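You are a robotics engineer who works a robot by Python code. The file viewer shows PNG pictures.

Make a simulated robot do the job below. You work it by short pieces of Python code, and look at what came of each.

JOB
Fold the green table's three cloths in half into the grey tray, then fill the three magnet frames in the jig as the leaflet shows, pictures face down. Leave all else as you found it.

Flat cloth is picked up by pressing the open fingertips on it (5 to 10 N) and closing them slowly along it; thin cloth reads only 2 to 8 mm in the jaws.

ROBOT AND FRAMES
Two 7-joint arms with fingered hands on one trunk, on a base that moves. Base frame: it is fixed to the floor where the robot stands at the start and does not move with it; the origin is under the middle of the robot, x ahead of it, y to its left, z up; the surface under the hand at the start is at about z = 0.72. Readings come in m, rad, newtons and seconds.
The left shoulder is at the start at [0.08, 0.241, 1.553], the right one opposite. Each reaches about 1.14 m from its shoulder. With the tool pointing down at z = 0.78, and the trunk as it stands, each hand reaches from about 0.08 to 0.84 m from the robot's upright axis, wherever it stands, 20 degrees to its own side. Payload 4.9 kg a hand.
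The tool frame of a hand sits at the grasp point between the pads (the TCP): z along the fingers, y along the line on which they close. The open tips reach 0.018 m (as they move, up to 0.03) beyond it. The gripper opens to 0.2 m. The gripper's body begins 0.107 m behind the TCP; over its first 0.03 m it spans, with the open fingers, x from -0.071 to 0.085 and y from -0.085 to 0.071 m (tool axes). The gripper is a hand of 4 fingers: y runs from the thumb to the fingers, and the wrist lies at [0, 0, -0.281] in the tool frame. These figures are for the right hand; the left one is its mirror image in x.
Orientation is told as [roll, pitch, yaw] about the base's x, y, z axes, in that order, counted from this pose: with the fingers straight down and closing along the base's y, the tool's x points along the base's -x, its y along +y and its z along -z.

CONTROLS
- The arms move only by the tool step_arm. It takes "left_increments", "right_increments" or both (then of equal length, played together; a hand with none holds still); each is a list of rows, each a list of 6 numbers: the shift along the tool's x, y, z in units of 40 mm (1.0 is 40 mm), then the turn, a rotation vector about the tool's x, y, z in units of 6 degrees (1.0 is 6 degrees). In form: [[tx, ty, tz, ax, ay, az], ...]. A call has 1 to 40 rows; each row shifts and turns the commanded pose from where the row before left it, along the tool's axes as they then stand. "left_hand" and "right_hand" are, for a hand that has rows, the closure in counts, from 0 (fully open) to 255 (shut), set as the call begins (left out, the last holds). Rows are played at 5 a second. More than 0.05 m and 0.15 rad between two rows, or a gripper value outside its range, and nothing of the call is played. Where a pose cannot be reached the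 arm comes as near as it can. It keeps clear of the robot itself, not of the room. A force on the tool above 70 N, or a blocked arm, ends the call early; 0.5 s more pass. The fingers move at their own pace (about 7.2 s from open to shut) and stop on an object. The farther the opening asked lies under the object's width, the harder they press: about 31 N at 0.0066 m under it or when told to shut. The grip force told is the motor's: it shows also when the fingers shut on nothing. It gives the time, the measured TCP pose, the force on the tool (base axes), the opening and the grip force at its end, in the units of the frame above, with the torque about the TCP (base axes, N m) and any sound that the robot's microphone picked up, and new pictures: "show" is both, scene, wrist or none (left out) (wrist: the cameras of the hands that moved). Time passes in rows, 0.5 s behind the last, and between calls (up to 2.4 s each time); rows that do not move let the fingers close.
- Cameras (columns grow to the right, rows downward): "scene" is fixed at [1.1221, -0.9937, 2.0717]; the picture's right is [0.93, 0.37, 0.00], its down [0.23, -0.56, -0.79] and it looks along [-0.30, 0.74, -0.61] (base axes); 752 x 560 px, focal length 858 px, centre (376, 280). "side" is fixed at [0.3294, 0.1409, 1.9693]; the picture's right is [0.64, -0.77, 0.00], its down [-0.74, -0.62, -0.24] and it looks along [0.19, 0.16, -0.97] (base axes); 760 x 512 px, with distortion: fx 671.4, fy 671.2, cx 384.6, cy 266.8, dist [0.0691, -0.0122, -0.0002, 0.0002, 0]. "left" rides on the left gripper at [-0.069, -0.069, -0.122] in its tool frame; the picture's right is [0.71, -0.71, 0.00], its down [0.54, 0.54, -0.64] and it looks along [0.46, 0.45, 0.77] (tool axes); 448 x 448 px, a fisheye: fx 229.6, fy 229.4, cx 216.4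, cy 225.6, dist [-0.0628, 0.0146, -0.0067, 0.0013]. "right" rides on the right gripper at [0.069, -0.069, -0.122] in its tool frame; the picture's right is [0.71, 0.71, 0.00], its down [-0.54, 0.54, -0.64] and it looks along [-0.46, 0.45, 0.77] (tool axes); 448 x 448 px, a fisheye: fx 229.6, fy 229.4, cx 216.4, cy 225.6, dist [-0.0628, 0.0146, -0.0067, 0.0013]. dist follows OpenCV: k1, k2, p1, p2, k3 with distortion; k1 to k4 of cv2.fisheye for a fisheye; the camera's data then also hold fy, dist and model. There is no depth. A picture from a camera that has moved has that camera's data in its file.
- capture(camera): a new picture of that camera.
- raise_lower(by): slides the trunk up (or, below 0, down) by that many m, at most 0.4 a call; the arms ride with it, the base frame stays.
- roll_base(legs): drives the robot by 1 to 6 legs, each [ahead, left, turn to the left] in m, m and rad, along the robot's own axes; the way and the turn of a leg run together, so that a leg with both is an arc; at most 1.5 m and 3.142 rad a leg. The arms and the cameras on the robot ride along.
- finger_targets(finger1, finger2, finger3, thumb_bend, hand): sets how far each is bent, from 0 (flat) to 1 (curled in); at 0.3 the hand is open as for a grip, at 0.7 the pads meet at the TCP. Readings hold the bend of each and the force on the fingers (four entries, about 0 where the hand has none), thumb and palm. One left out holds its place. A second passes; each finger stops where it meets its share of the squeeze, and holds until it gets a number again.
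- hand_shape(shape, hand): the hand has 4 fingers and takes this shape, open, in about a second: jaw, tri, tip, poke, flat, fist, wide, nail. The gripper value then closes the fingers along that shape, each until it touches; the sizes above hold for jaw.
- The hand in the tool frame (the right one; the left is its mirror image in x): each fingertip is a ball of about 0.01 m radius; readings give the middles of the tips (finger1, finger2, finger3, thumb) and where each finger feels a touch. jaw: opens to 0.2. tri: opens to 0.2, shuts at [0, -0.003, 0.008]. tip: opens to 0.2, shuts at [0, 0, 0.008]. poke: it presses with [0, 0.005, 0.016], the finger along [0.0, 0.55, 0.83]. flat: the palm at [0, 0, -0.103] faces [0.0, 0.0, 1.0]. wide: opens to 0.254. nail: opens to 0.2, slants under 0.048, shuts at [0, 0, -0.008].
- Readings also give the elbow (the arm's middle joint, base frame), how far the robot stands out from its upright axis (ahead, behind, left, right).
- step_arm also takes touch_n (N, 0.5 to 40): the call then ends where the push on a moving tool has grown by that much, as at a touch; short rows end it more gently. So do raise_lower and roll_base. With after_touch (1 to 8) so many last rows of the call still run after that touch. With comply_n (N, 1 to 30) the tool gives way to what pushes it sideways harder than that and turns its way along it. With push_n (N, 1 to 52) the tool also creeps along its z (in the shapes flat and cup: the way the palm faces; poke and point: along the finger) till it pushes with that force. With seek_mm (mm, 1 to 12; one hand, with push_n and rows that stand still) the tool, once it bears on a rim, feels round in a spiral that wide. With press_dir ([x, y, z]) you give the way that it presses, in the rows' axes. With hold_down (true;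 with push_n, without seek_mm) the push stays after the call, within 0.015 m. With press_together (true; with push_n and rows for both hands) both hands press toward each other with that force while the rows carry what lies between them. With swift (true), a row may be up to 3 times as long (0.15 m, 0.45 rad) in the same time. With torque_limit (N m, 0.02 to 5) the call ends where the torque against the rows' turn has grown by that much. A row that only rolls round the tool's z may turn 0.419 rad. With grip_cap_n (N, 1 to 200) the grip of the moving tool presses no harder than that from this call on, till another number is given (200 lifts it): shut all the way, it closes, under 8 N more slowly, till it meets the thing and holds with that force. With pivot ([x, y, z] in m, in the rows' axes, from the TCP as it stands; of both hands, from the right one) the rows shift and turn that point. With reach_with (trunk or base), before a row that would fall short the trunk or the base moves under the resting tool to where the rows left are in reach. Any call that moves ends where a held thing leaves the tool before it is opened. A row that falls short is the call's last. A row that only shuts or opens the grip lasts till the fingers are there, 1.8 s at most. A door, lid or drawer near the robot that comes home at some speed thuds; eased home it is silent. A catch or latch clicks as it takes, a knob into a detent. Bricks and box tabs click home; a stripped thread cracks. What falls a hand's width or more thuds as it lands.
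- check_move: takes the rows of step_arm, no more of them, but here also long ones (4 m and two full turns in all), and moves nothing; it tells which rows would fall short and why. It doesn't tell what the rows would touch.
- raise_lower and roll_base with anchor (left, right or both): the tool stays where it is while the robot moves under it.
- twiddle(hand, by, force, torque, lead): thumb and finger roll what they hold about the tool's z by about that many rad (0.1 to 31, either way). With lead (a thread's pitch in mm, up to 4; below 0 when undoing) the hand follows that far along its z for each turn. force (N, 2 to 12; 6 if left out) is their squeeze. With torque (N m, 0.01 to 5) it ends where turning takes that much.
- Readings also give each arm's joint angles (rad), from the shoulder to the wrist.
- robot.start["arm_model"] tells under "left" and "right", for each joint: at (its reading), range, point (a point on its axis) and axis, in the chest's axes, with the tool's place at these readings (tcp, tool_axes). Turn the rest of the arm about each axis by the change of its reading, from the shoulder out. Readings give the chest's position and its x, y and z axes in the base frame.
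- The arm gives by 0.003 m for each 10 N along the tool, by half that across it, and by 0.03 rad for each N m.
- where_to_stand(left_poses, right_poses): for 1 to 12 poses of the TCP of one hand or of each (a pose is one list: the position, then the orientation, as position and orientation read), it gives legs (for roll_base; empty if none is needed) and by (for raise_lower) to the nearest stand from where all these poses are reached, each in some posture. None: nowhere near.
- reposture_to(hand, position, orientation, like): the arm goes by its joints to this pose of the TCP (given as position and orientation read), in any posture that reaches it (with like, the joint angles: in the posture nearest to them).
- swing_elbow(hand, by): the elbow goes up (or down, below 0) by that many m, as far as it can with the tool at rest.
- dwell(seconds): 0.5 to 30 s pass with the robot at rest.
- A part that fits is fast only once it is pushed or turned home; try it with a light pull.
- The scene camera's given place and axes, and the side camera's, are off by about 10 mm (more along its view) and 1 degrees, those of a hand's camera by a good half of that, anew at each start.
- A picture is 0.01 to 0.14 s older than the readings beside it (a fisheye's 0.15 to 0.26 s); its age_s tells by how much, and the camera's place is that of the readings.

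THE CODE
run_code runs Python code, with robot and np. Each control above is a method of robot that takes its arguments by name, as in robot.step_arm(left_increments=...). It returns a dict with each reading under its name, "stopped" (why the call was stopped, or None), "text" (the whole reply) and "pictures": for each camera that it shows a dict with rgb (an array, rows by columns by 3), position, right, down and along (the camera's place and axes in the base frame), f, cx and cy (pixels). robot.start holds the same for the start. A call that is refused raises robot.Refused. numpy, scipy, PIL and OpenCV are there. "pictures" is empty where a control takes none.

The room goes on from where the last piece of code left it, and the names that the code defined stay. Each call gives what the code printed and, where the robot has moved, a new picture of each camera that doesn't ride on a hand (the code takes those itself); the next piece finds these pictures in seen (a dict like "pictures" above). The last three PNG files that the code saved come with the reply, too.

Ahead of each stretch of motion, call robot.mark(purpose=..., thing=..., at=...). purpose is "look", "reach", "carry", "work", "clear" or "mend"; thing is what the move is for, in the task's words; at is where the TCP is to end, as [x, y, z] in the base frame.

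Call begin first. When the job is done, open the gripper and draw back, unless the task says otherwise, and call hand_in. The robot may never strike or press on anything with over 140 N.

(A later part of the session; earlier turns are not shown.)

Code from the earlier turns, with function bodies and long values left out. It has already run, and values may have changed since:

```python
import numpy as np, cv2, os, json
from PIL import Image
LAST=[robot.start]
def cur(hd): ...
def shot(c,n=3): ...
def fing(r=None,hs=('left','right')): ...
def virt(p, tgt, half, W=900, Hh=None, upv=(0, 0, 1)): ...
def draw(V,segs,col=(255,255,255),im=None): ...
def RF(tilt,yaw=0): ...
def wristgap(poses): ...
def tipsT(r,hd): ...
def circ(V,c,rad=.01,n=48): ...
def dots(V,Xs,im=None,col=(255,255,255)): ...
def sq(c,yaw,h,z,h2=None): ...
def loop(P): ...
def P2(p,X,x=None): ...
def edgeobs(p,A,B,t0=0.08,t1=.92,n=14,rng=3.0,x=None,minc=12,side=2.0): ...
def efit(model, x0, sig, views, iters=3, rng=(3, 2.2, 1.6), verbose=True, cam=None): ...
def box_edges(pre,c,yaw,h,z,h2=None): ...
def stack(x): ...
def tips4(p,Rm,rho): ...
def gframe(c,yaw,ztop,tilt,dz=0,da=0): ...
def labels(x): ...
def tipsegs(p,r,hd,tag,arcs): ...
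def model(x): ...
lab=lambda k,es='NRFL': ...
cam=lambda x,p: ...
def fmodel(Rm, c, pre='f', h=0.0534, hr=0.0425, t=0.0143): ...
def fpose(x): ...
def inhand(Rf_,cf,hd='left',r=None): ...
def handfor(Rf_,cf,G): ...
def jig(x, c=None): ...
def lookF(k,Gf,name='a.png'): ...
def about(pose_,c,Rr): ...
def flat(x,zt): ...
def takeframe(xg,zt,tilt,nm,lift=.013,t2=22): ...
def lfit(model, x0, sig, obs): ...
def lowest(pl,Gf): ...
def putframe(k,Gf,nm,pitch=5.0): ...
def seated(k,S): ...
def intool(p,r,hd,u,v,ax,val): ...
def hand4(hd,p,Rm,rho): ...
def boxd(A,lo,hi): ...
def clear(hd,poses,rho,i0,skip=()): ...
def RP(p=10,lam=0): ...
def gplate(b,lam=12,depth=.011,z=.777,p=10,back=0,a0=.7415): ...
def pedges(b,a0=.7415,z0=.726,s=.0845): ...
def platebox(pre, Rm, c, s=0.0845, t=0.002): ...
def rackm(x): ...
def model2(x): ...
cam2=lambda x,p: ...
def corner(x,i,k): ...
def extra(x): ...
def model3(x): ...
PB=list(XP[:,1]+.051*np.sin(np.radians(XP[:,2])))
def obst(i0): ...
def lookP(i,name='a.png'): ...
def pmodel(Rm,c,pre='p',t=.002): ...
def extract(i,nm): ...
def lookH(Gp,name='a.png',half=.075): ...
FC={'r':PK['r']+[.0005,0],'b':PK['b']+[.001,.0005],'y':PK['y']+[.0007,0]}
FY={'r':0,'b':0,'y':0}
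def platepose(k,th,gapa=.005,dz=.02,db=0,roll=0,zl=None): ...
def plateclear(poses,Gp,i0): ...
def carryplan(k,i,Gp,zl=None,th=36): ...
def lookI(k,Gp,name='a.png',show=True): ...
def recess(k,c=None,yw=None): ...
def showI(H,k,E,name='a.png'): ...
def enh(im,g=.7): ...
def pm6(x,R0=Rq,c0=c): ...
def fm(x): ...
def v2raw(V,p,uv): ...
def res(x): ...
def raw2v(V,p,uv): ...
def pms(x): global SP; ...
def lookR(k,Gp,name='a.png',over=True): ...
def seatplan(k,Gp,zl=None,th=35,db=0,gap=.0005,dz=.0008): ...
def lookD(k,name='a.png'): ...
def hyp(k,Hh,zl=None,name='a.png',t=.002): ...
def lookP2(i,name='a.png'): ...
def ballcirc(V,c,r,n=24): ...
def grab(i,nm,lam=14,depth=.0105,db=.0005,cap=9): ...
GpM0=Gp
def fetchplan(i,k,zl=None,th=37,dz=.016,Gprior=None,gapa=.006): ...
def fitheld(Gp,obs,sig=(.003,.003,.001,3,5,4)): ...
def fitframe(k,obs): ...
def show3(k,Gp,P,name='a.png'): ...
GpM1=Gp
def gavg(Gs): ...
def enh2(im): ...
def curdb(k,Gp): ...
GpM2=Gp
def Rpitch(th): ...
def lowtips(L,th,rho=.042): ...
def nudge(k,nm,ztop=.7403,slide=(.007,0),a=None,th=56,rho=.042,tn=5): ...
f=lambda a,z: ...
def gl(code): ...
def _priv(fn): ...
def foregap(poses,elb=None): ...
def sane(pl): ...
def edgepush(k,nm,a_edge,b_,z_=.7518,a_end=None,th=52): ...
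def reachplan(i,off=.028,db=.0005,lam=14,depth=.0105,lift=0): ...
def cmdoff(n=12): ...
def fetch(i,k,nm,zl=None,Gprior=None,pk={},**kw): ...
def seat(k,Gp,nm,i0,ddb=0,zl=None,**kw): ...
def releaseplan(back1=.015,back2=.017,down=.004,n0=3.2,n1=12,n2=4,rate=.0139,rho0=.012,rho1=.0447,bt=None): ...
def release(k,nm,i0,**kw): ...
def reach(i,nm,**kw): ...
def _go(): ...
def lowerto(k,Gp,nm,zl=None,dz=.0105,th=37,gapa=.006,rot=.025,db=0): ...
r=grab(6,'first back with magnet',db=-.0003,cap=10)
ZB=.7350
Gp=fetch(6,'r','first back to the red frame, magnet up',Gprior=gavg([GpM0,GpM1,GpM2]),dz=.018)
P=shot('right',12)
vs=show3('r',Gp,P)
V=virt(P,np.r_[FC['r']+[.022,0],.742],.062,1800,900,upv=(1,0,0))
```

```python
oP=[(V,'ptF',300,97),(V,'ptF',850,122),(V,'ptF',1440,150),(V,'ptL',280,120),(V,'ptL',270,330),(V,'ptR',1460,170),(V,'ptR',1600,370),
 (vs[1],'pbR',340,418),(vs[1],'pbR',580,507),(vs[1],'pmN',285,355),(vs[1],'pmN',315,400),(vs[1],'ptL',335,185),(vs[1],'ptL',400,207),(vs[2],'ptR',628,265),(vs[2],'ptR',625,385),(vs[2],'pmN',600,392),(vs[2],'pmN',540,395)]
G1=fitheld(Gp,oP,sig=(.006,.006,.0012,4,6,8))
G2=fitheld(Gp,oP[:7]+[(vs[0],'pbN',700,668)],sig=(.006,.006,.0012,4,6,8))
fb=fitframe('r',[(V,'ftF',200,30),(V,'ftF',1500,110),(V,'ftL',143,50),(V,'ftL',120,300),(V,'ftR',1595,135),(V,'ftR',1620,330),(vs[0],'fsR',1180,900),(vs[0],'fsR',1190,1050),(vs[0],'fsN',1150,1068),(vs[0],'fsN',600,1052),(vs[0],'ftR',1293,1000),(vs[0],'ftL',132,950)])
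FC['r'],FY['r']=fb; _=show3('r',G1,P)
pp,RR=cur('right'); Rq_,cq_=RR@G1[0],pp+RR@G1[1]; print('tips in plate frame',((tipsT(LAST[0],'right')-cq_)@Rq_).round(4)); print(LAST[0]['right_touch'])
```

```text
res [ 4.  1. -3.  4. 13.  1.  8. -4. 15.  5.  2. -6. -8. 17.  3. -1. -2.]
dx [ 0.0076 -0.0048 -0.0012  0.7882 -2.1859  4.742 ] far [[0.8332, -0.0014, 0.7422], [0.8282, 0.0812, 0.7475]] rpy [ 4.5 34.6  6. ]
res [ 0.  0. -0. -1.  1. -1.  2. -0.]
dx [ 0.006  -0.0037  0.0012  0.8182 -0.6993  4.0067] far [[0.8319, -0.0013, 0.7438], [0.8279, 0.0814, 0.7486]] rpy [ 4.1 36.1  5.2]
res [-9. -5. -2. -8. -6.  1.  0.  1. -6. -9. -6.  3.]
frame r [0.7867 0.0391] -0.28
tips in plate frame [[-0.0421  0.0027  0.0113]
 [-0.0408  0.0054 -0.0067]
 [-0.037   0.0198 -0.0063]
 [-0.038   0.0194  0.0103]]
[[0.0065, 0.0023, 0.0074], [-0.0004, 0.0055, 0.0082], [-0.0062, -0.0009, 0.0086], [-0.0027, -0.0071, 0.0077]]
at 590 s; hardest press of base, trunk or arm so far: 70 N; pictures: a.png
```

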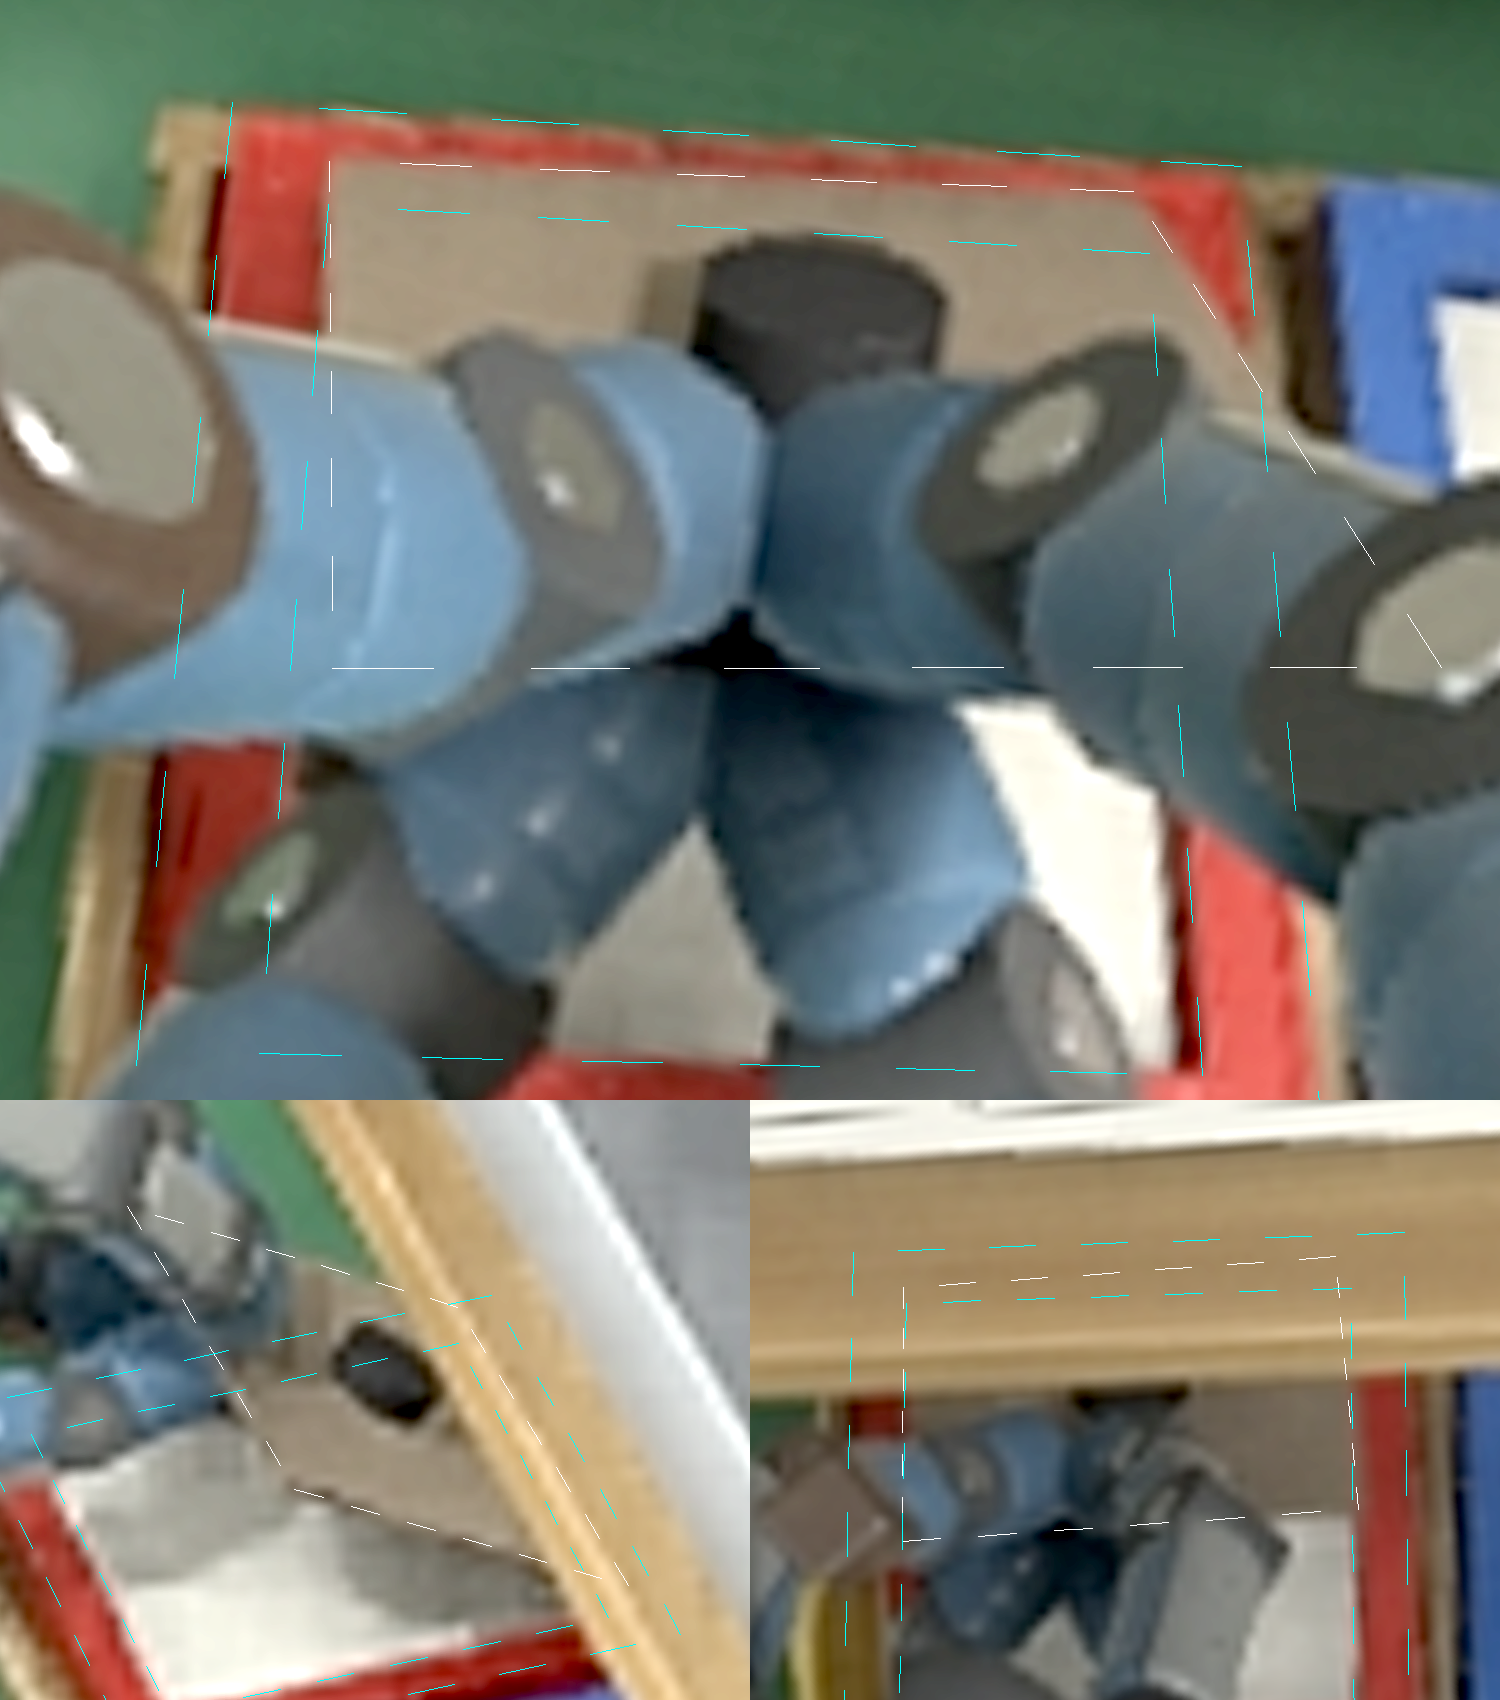

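```python
Gp=gavg([G1,G2,G2]); r=lowerto('r',Gp,'first back into the red frame',dz=.012,th=35,rot=.025,db=.0004); fing(hs=['right'])
P,V=lookR('r',Gp)
```

```text
[-0.0066  0.0066 -0.0054] [-3.443  -0.7458 -3.3078]
6 0.0013 {'frames': 0.0219} 0.141
t 591.7 stopped: None
  right p [0.7516 0.0523 0.7925] z [ 0.809 -0.233 -0.54 ] y [-0.539 -0.661 -0.522] F [ 0.4  1.3 -0.8] w 0.0049 g 6.8 elb [ 0.45 -0.24  1.14] q [-0.27  1.26 -1.95  1.13  0.45 -1.47 -1.98]
  >> right joints allow a turn about the tool's z of: [3.142, -1.222]
  >> hardest press of base, trunk or arm so far: 70 N
  >> stops so far: 1
   right ff [6.1, 10.2, 13.4, 0.0, 10.3, 0.1] tips [[0.0132, -0.0007, 0.0078], [-0.0012, 0.0106, 0.0083], [-0.0119, 0.0002, 0.0086], [-0.0002, -0.0116, 0.0078]]
at 592 s; hardest press of base, trunk or arm so far: 70 N; pictures: scene, side, a.png
```

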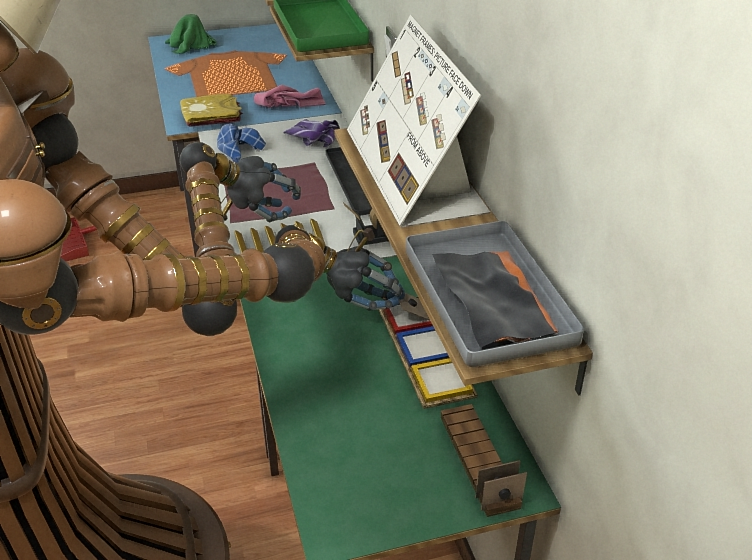

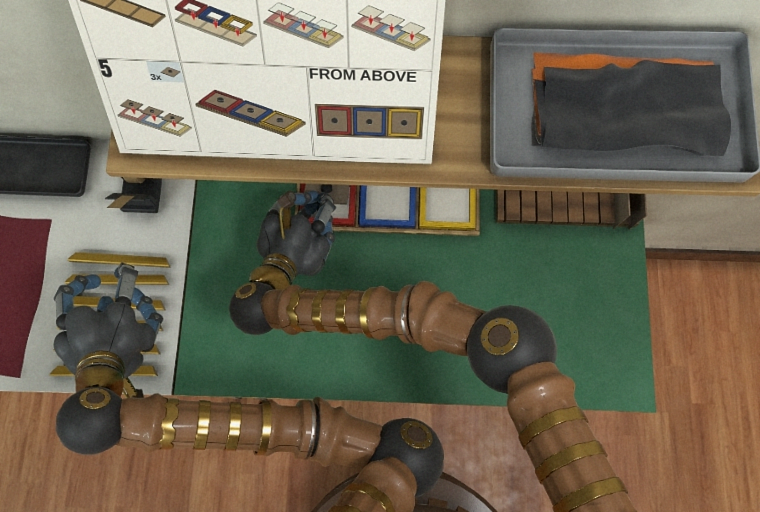

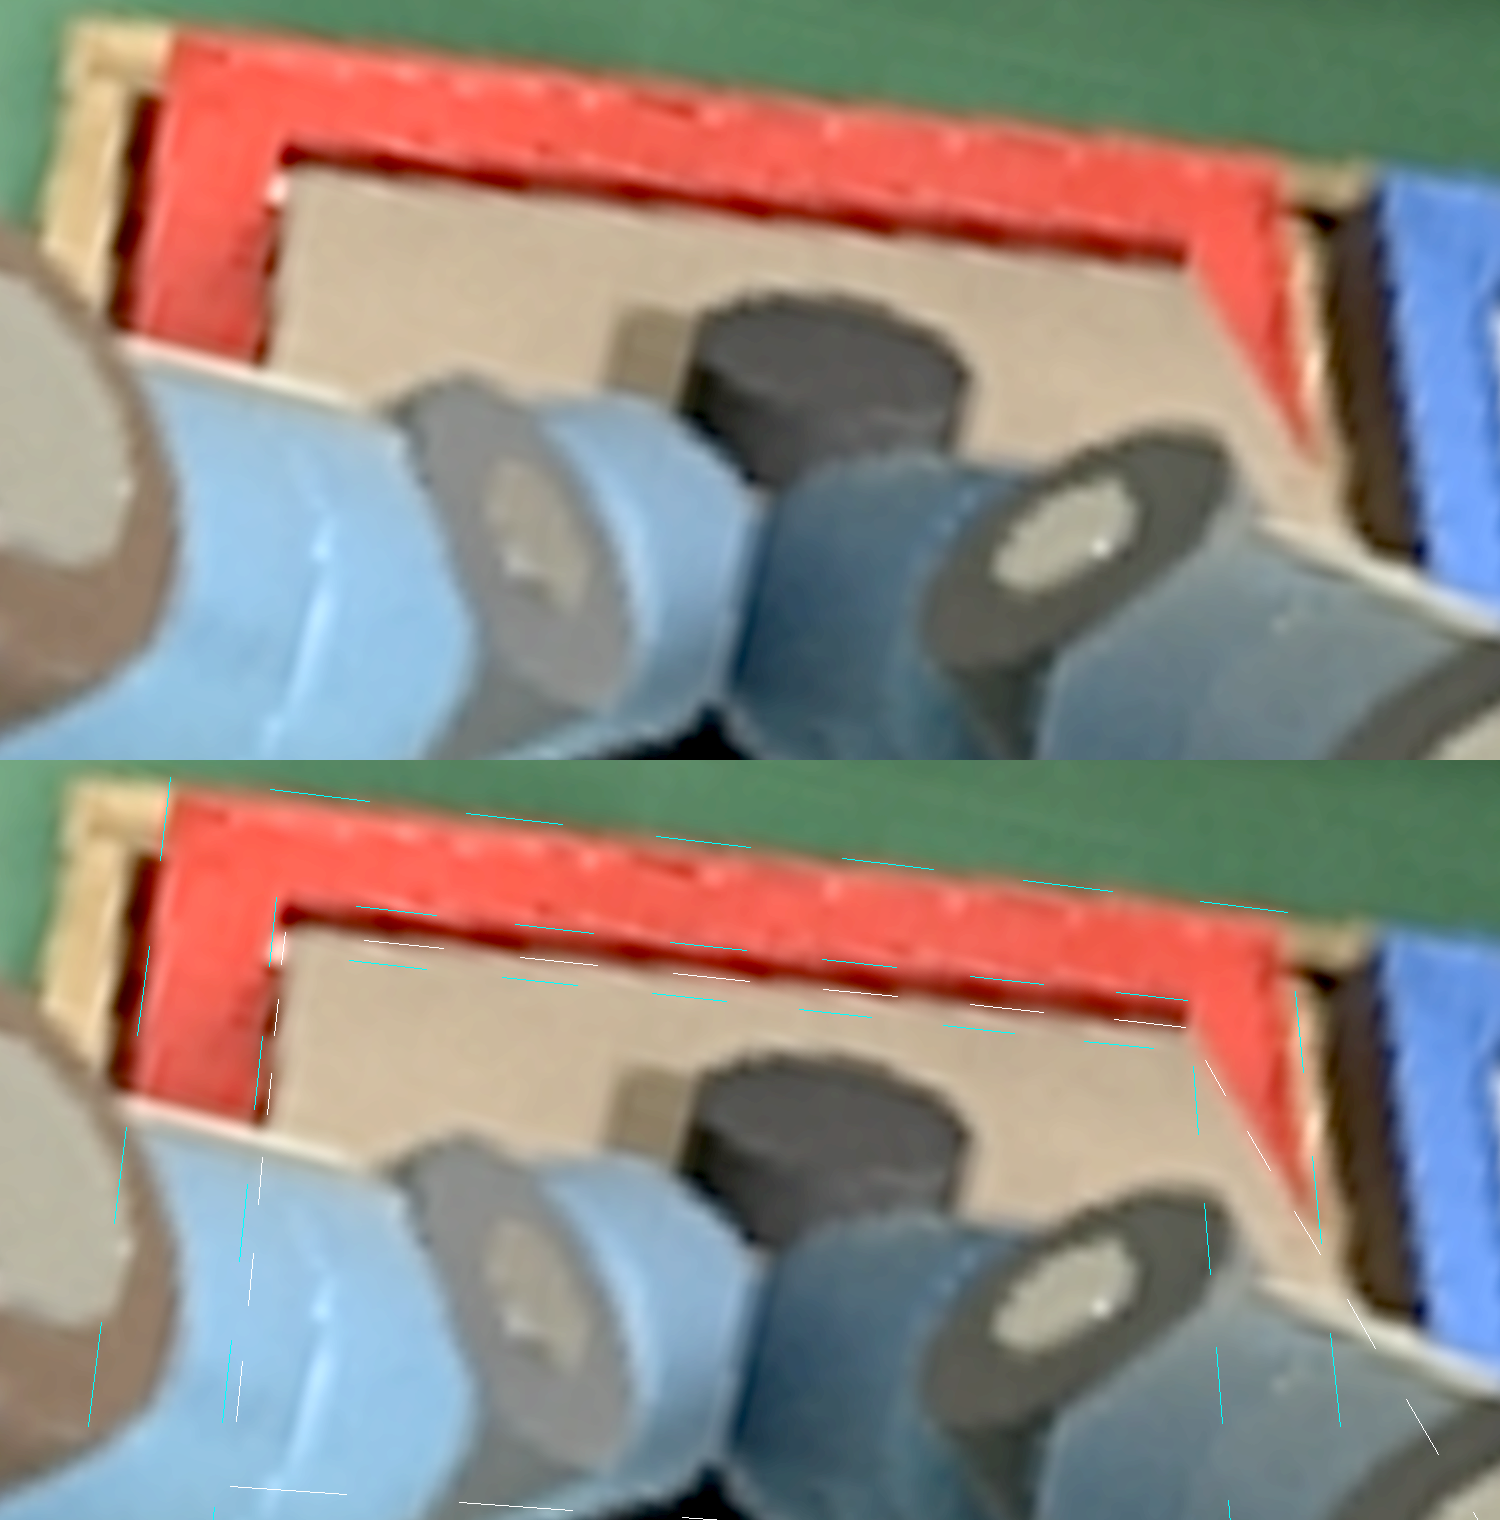

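```python
r=seat('r',Gp,'first back into the red frame',7,zl=ZB,th=32,gap=.0016,ddb=.0005)
P,V=lookR('r',Gp)
```

```text
db 0.0009 7 {'jig': 0.0213, 'frames': 0.0111} 0.0014
t 593.6 stopped: None
  right p [0.7539 0.0525 0.7838] z [ 0.836 -0.234 -0.496] y [-0.512 -0.658 -0.552] F [-1.9  2.3 -0.6] w 0.0049 g 6.9 elb [ 0.44 -0.24  1.13] q [-0.29  1.24 -1.97  1.09  0.4  -1.47 -1.93]
  >> right joints allow a turn about the tool's z of: [3.142, -1.222]
  >> hardest press of base, trunk or arm so far: 70 N
  >> stops so far: 1
   right ff [6.4, 10.1, 13.3, 0.0, 10.6, 0.1] tips [[0.0132, -0.0007, 0.0078], [0.0002, 0.0112, 0.0074], [-0.0119, 0.0002, 0.0086], [-0.0002, -0.0116, 0.0078]]
at 594 s; hardest press of base, trunk or arm so far: 70 N; pictures: scene, side, a.png
```

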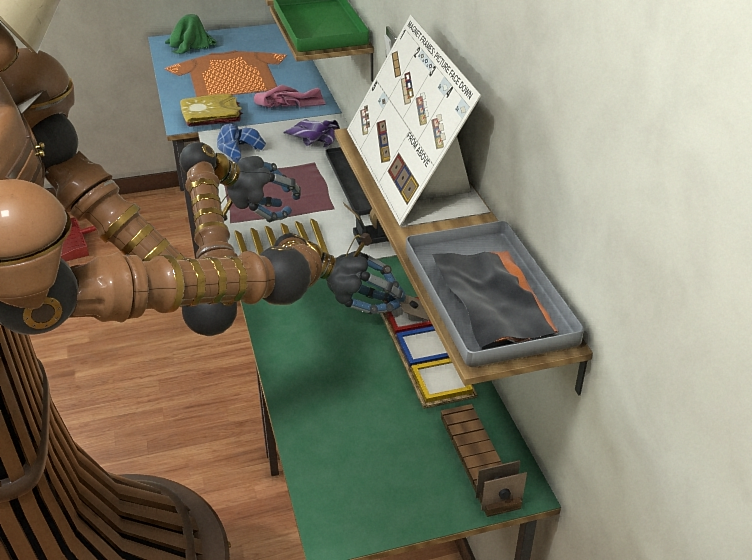

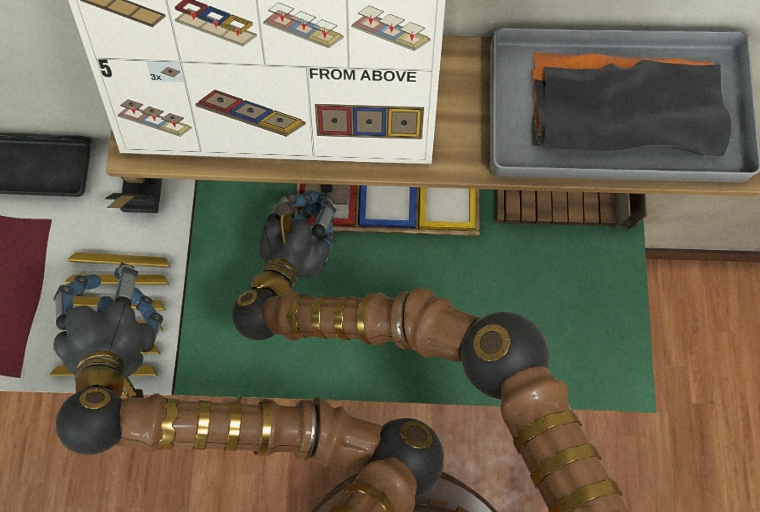

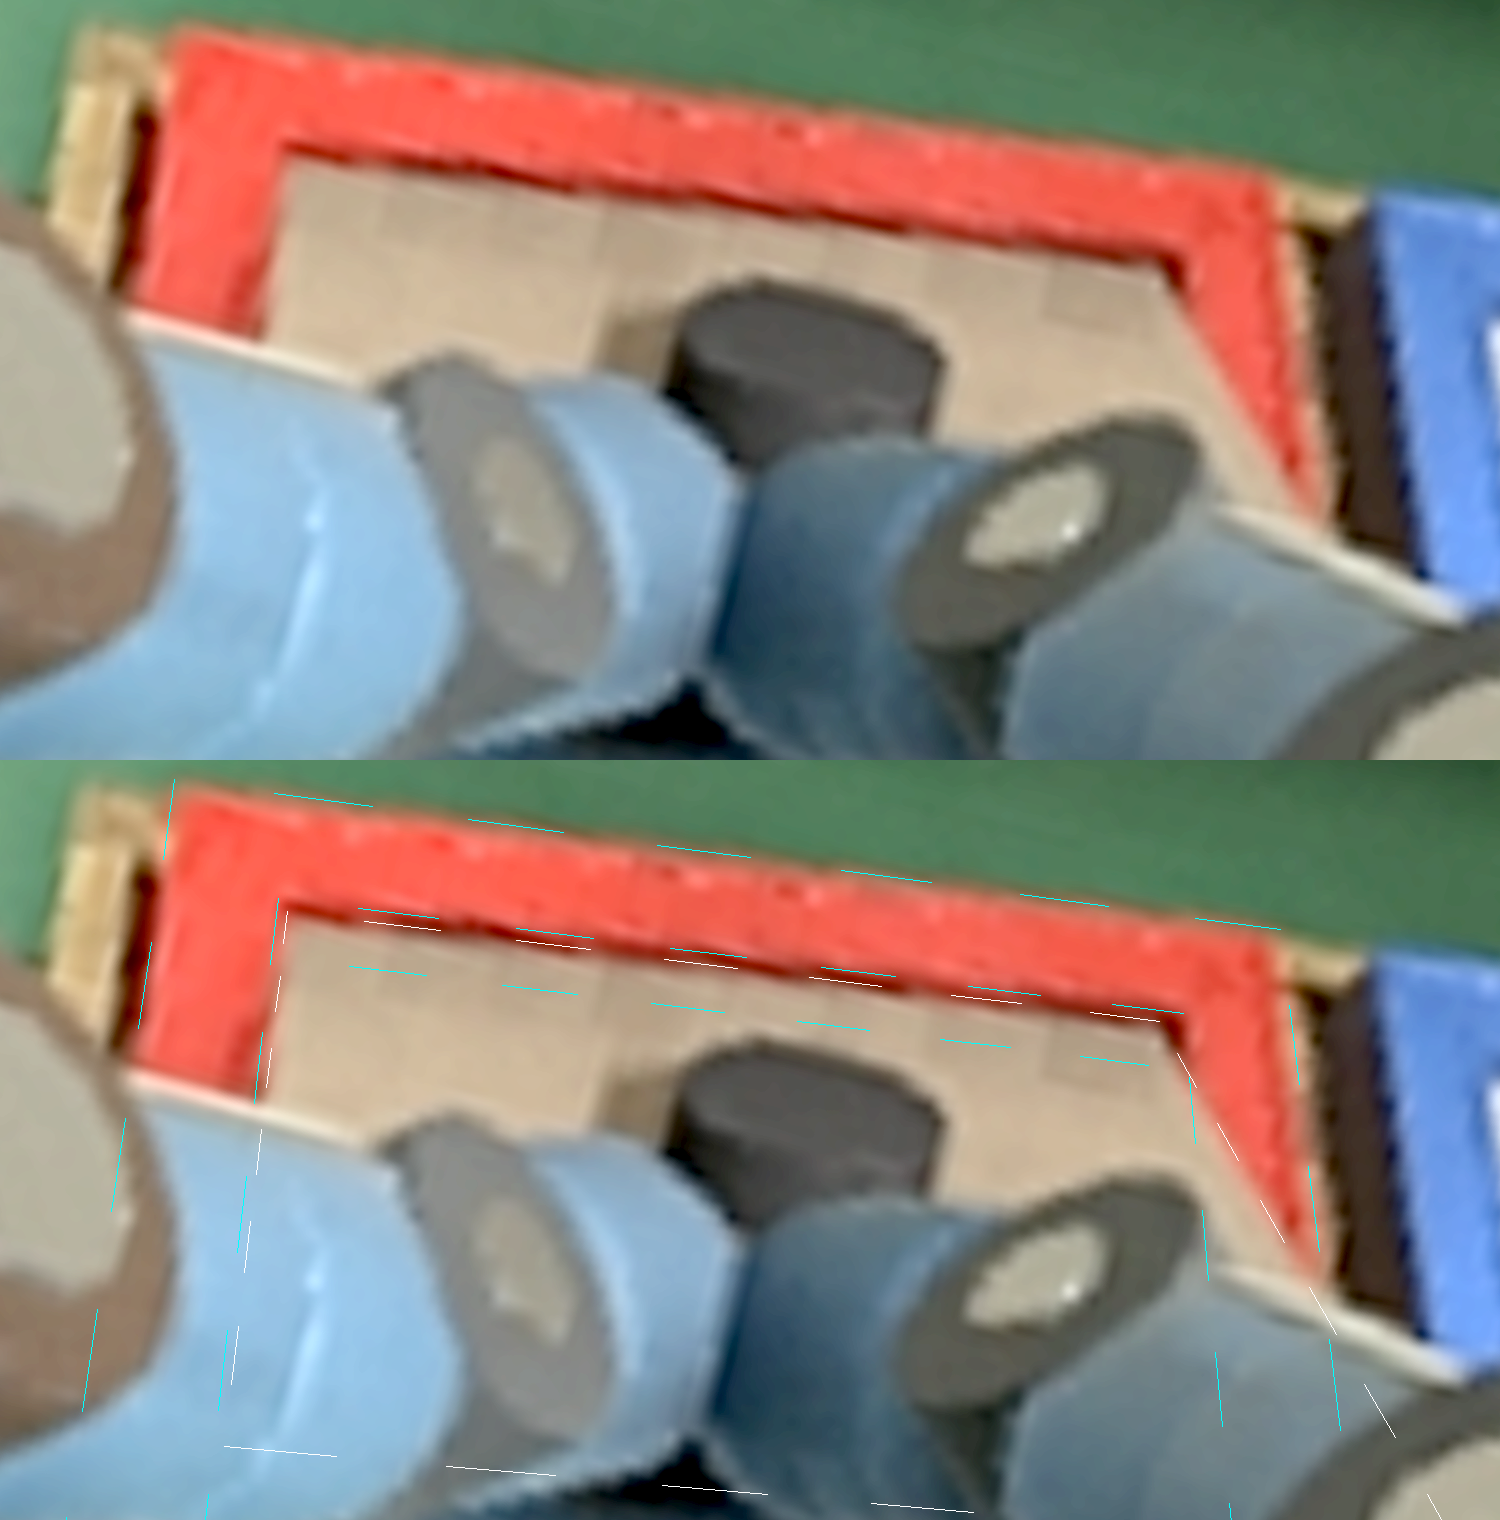

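```python
GpM6=Gp
r=release('r','first back in the red frame',7,back1=.009,back2=.016,down=.005,n0=2.6)
print([l for l in r['text'].split('\n') if not l.startswith(('left','right','chest','robot','stands','trunk'))])
H={c_:shot(c_,10) for c_ in('right','side','scene')}; vs=hyp('r',H,zl=ZB,t=.003)
```

```text
{'table': 0.0277, 'jig': 0.0177, 'frames': 0.0075} 0.0009 [[0.7549, 0.0524, 0.7838], [0.7559, 0.0524, 0.7839], [0.7565, 0.0519, 0.7839], [0.7565, 0.0507, 0.7856], [0.7565, 0.0495, 0.7873]]
t 598.5 stopped: None
  right p [0.7405 0.0416 0.7989] z [ 0.863 -0.001 -0.505] y [-0.359 -0.704 -0.612] F [-0.2  1.7 -0.1] w 0.0693 g 0.1 elb [ 0.47 -0.32  1.15] q [-0.09  1.3  -2.05  1.41  0.26 -1.36 -1.89]
  >> right joints allow a turn about the tool's z of: [5.76, -1.396]
  >> hardest press of base, trunk or arm so far: 70 N
  >> stops so far: 1
   right ff [0.1, 0.1, 0.0, 0.0, 0.0, 0.0] tips [[0.0442, 0.0001, 0.0073], [-0.0003, 0.0433, 0.0083], [-0.0443, 0.0, 0.0078], [0.0005, -0.045, 0.0074]]
['time_s: 598.5', 'hardest press of base, trunk or arm so far: 70 N', 'stops so far: 1']
at 599 s; hardest press of base, trunk or arm so far: 70 N; pictures: scene, side, a.png
```

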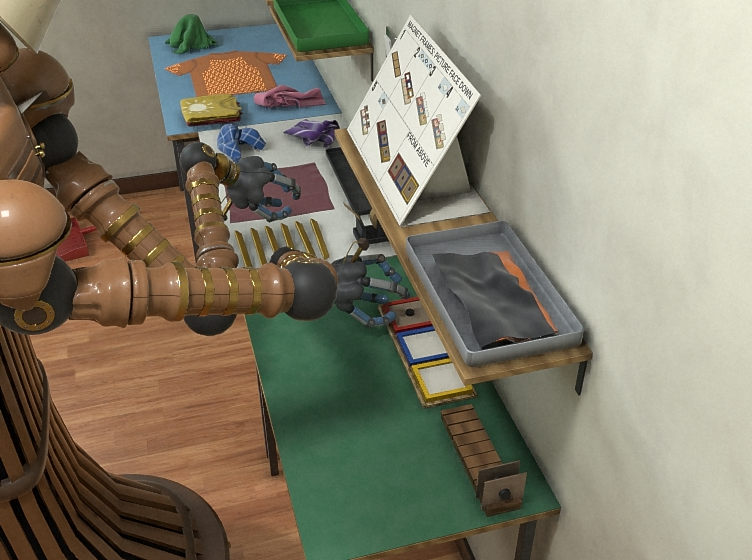

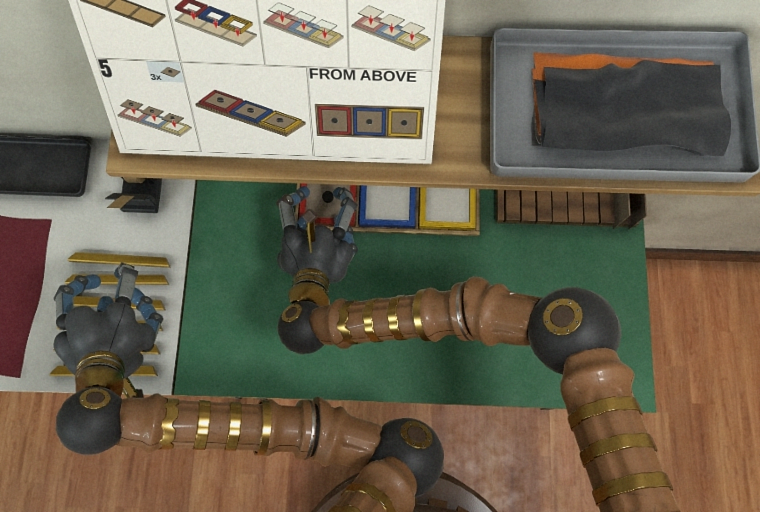

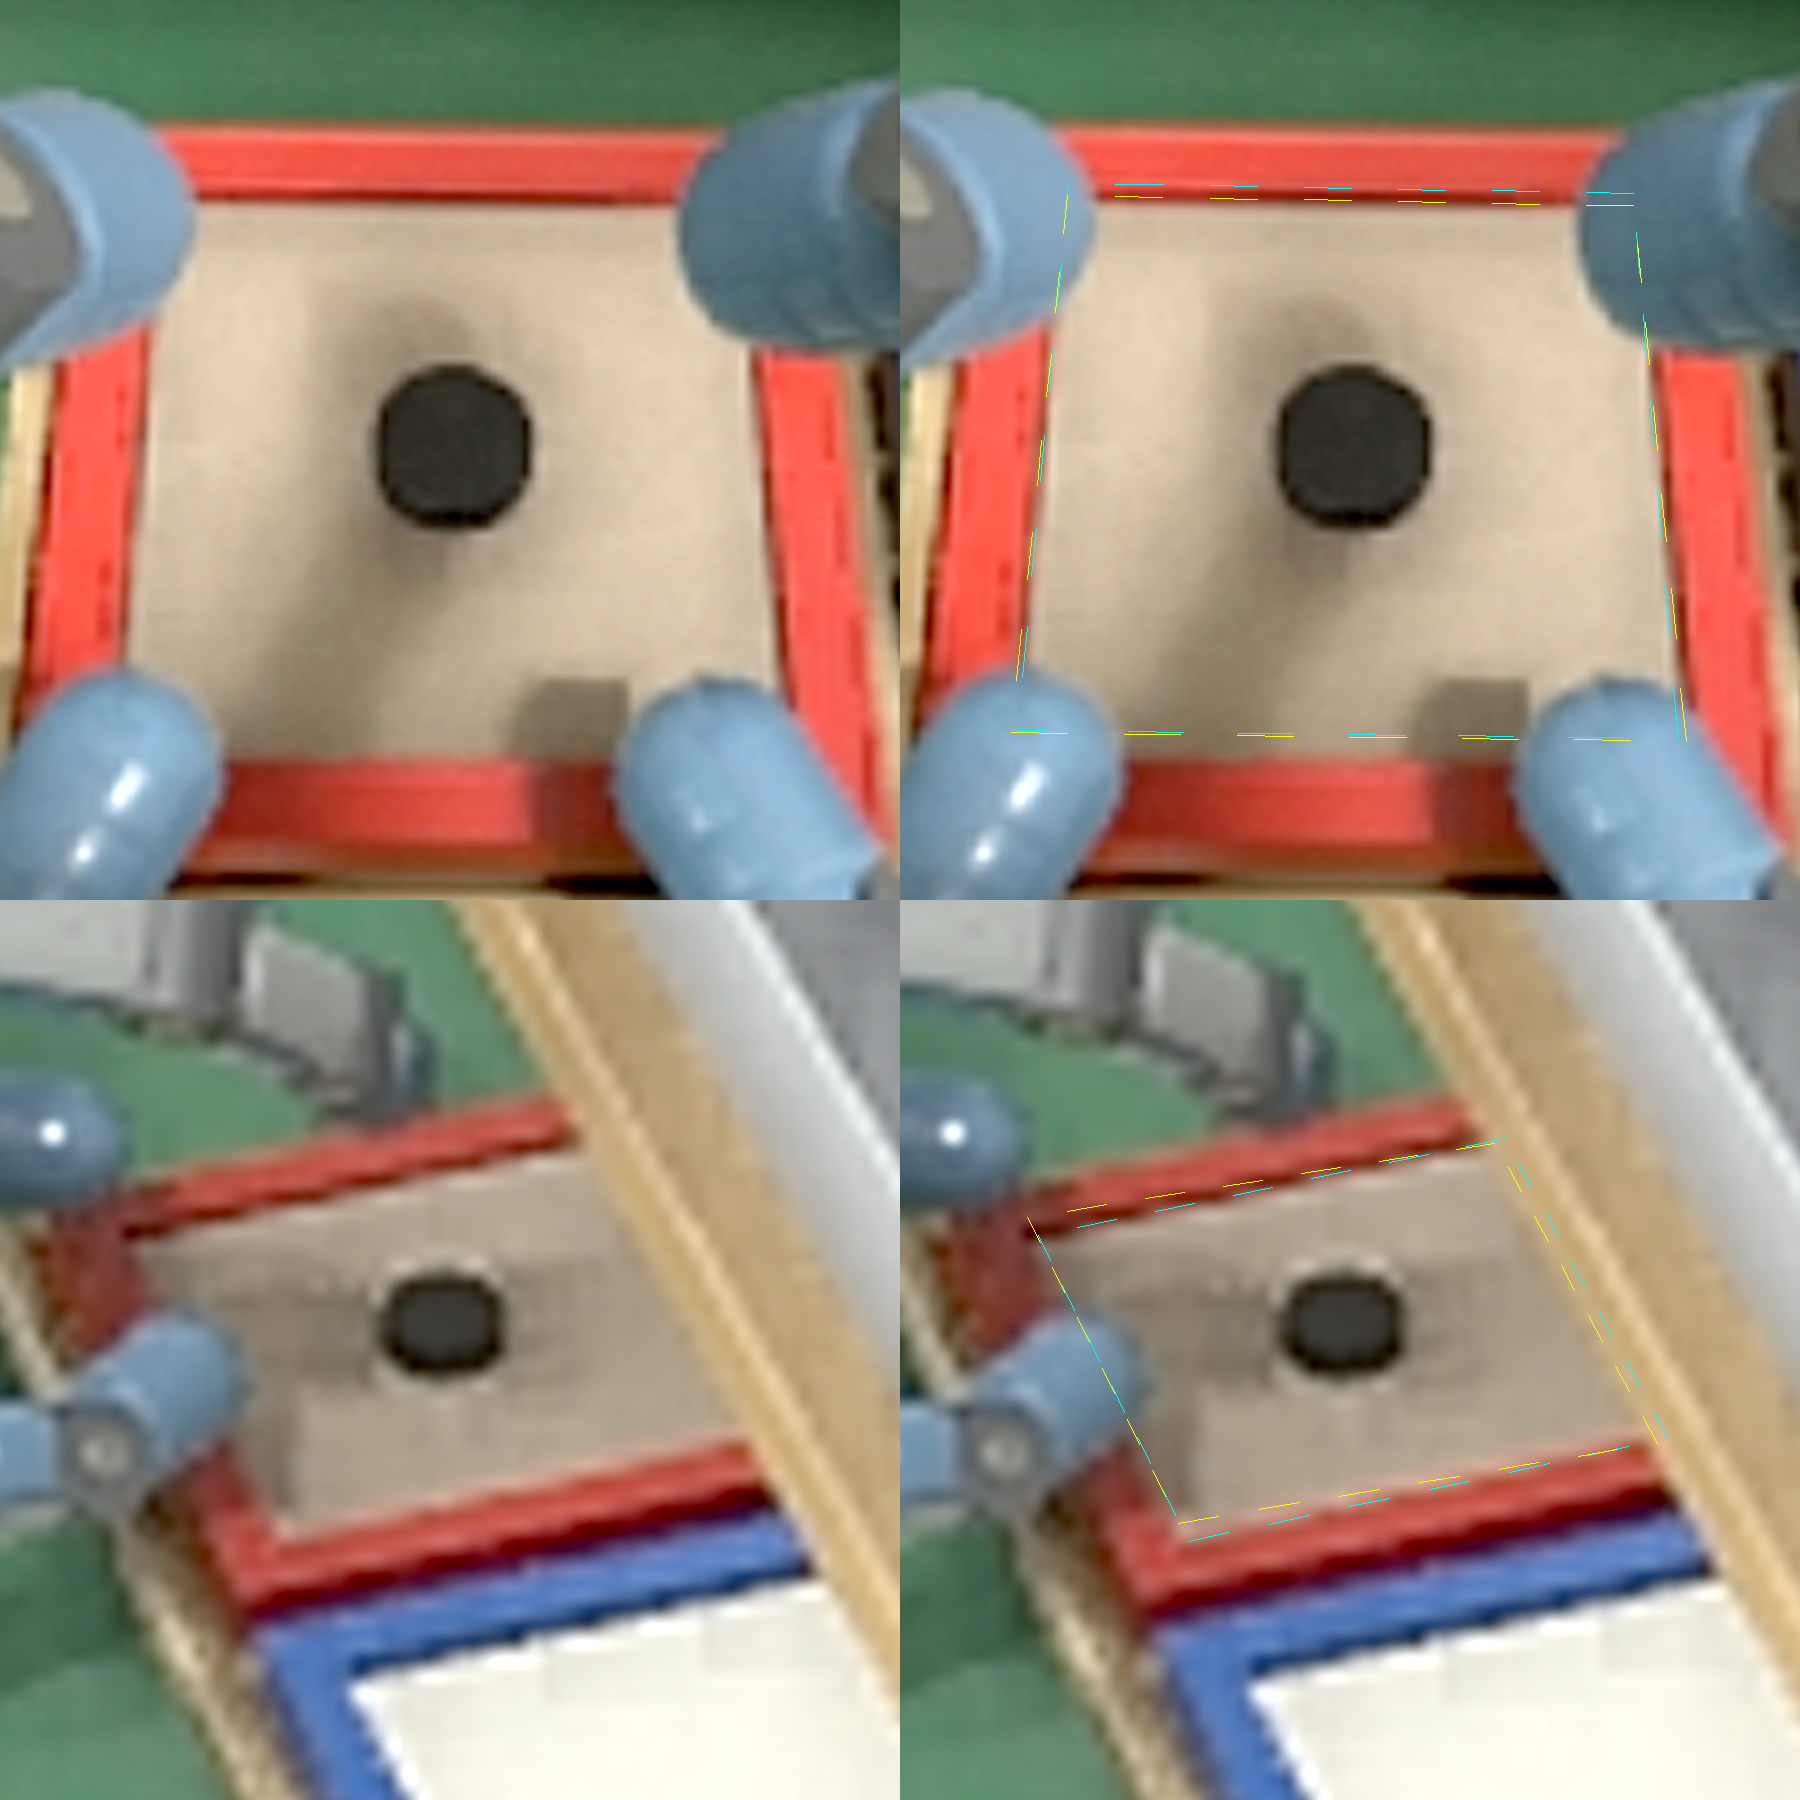

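```python
FC['r']=FC['r']+[-.0022,-.0005]
H,V,V2=reach(7,'second back with magnet',db=0,depth=.012)
```

```text
19 {'table': 0.0113, 'jig': 0.0248, 'frames': 0.0146, 'rack': 0.0211, 'p7': 0.0055, 'p8': 0.0122} 0.151 0.0016 [ 0.7489 -0.5124  0.7784]
t 603.4 stopped: None
  right p [ 0.7211 -0.5124  0.7803] z [ 0.956 -0.239 -0.172] y [ 0.054  0.716 -0.696] F [ 1.1  1.6 -2.8] w 0.0203 g 0.0 elb [ 0.24 -0.72  1.06] q [ 1.11  1.1  -2.31  1.77 -0.7  -1.23 -0.29]
  >> right joints allow a turn about the tool's z of: [4.189, -2.967]
  >> hardest press of base, trunk or arm so far: 70 N
  >> stops so far: 1
at 603 s; hardest press of base, trunk or arm so far: 70 N; pictures: scene, side, a.png
```

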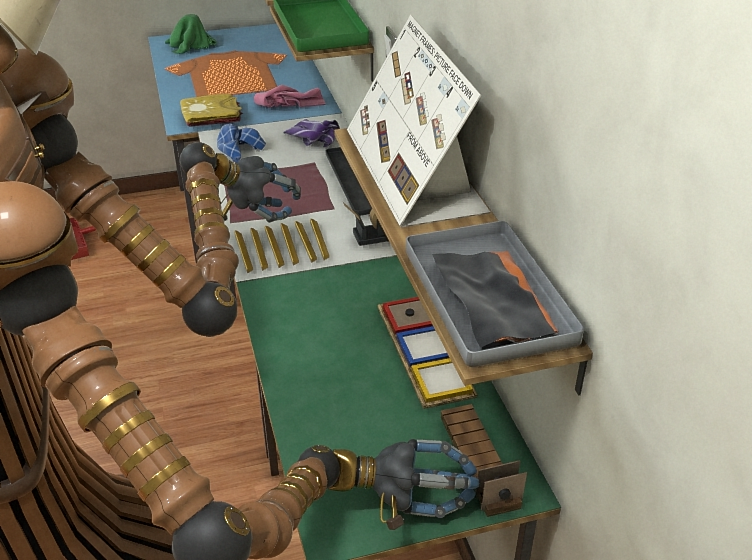

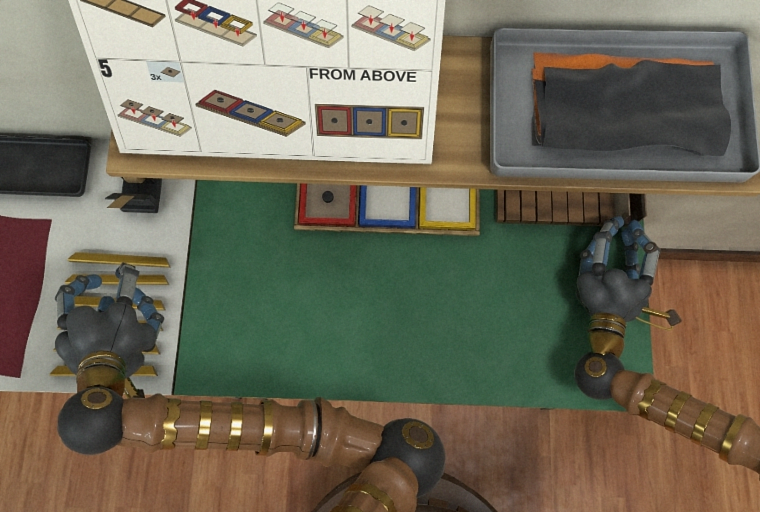

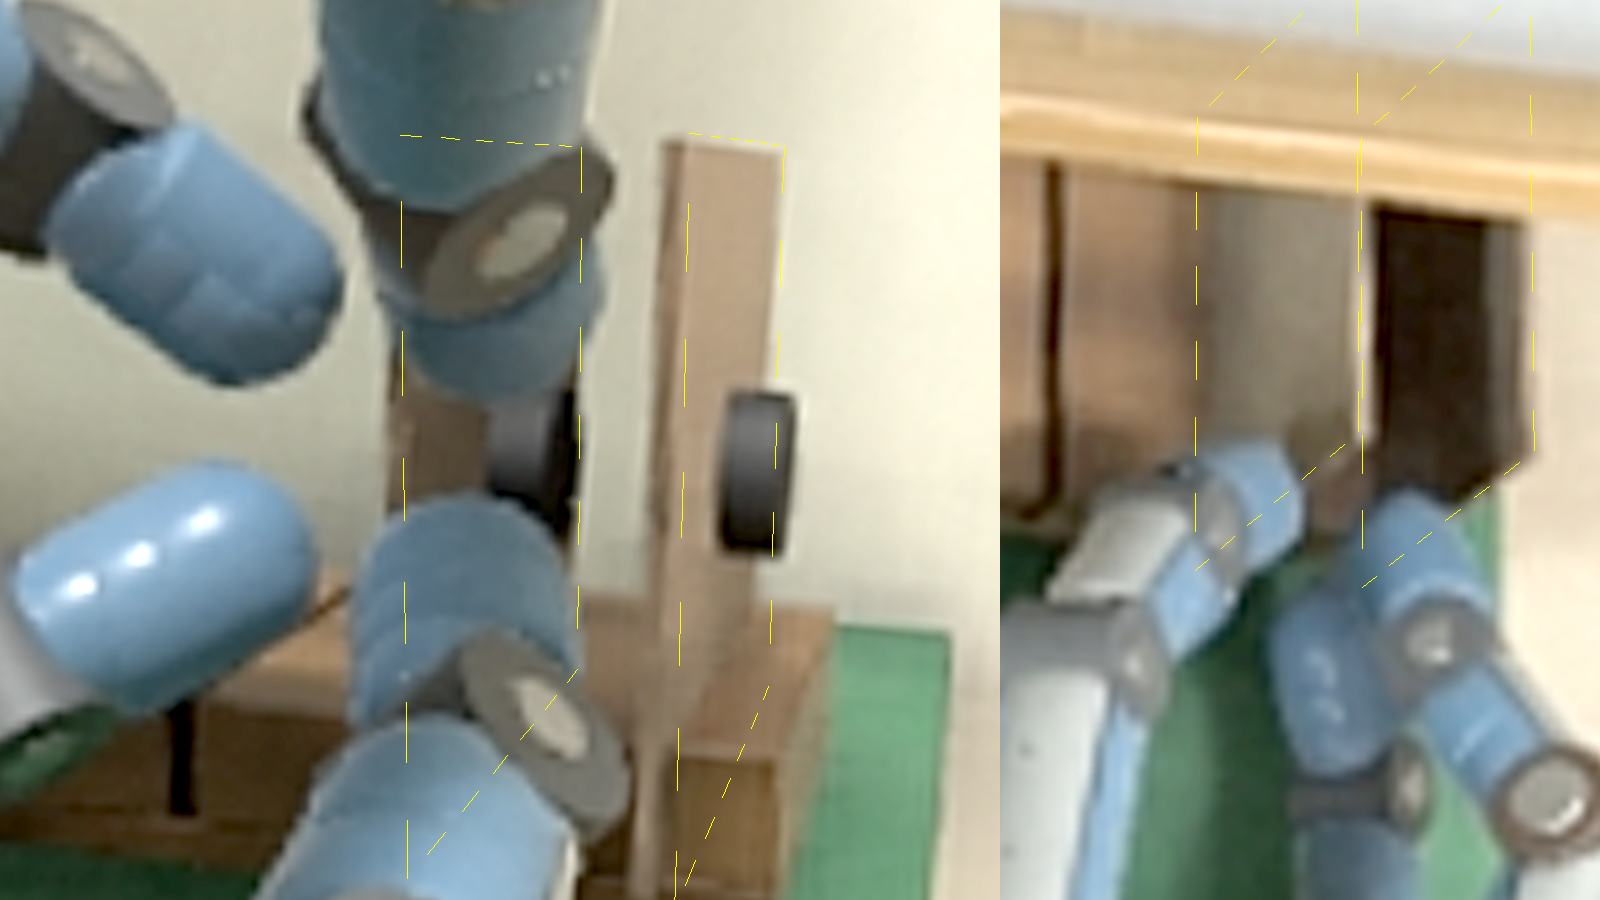

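```python
PB[7]=-.5138; PB[8]=-.5425; r=grab(7,'second back with magnet',db=.0003,cap=9,depth=.0115); print(r['right_touch'])
```

```text
{'table': 0.0094, 'rack': 0.0101, 'p7': 0.0013, 'p8': 0.0009}
t 605.2 stopped: None
  right p [ 0.7486 -0.5113  0.778 ] z [ 0.956 -0.238 -0.174] y [ 0.052  0.716 -0.696] F [-1.4  1.6 -2. ] w 0.0203 g 0.0 elb [ 0.26 -0.71  1.06] q [ 1.06  1.09 -2.26  1.7  -0.68 -1.19 -0.28]
  >> right joints allow a turn about the tool's z of: [4.363, -2.967]
  >> hardest press of base, trunk or arm so far: 70 N
  >> stops so far: 1
t 607.2 stopped: None
  right p [ 0.749  -0.5116  0.7782] z [ 0.956 -0.235 -0.172] y [ 0.051  0.716 -0.696] F [-0.3  0.2 -1.7] w 0.0059 g 9.2 elb [ 0.26 -0.71  1.06] q [ 1.06  1.1  -2.26  1.7  -0.68 -1.19 -0.28]
  >> right joints allow a turn about the tool's z of: [4.363, -2.967]
  >> hardest press of base, trunk or arm so far: 70 N
  >> stops so far: 1
   right ff [8.3, 8.6, 9.9, 0.1, 9.0, 0.0] tips [[0.0127, -0.0016, 0.0079], [-0.0001, 0.0111, 0.0079], [-0.0133, 0.0005, 0.0085], [0.0006, -0.0121, 0.0085]]
[[ 0.7529 -0.523   0.7691]
 [ 0.7572 -0.5055  0.7692]
 [ 0.761  -0.5045  0.7857]
 [ 0.7564 -0.5227  0.7847]]
[[0.0074, 0.0011, 0.0069], [0.0006, 0.0065, 0.0089], [-0.0078, -0.0012, 0.0123], [-0.0022, -0.007, 0.0075]]
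at 607 s; hardest press of base, trunk or arm so far: 70 N; pictures: scene, side
```

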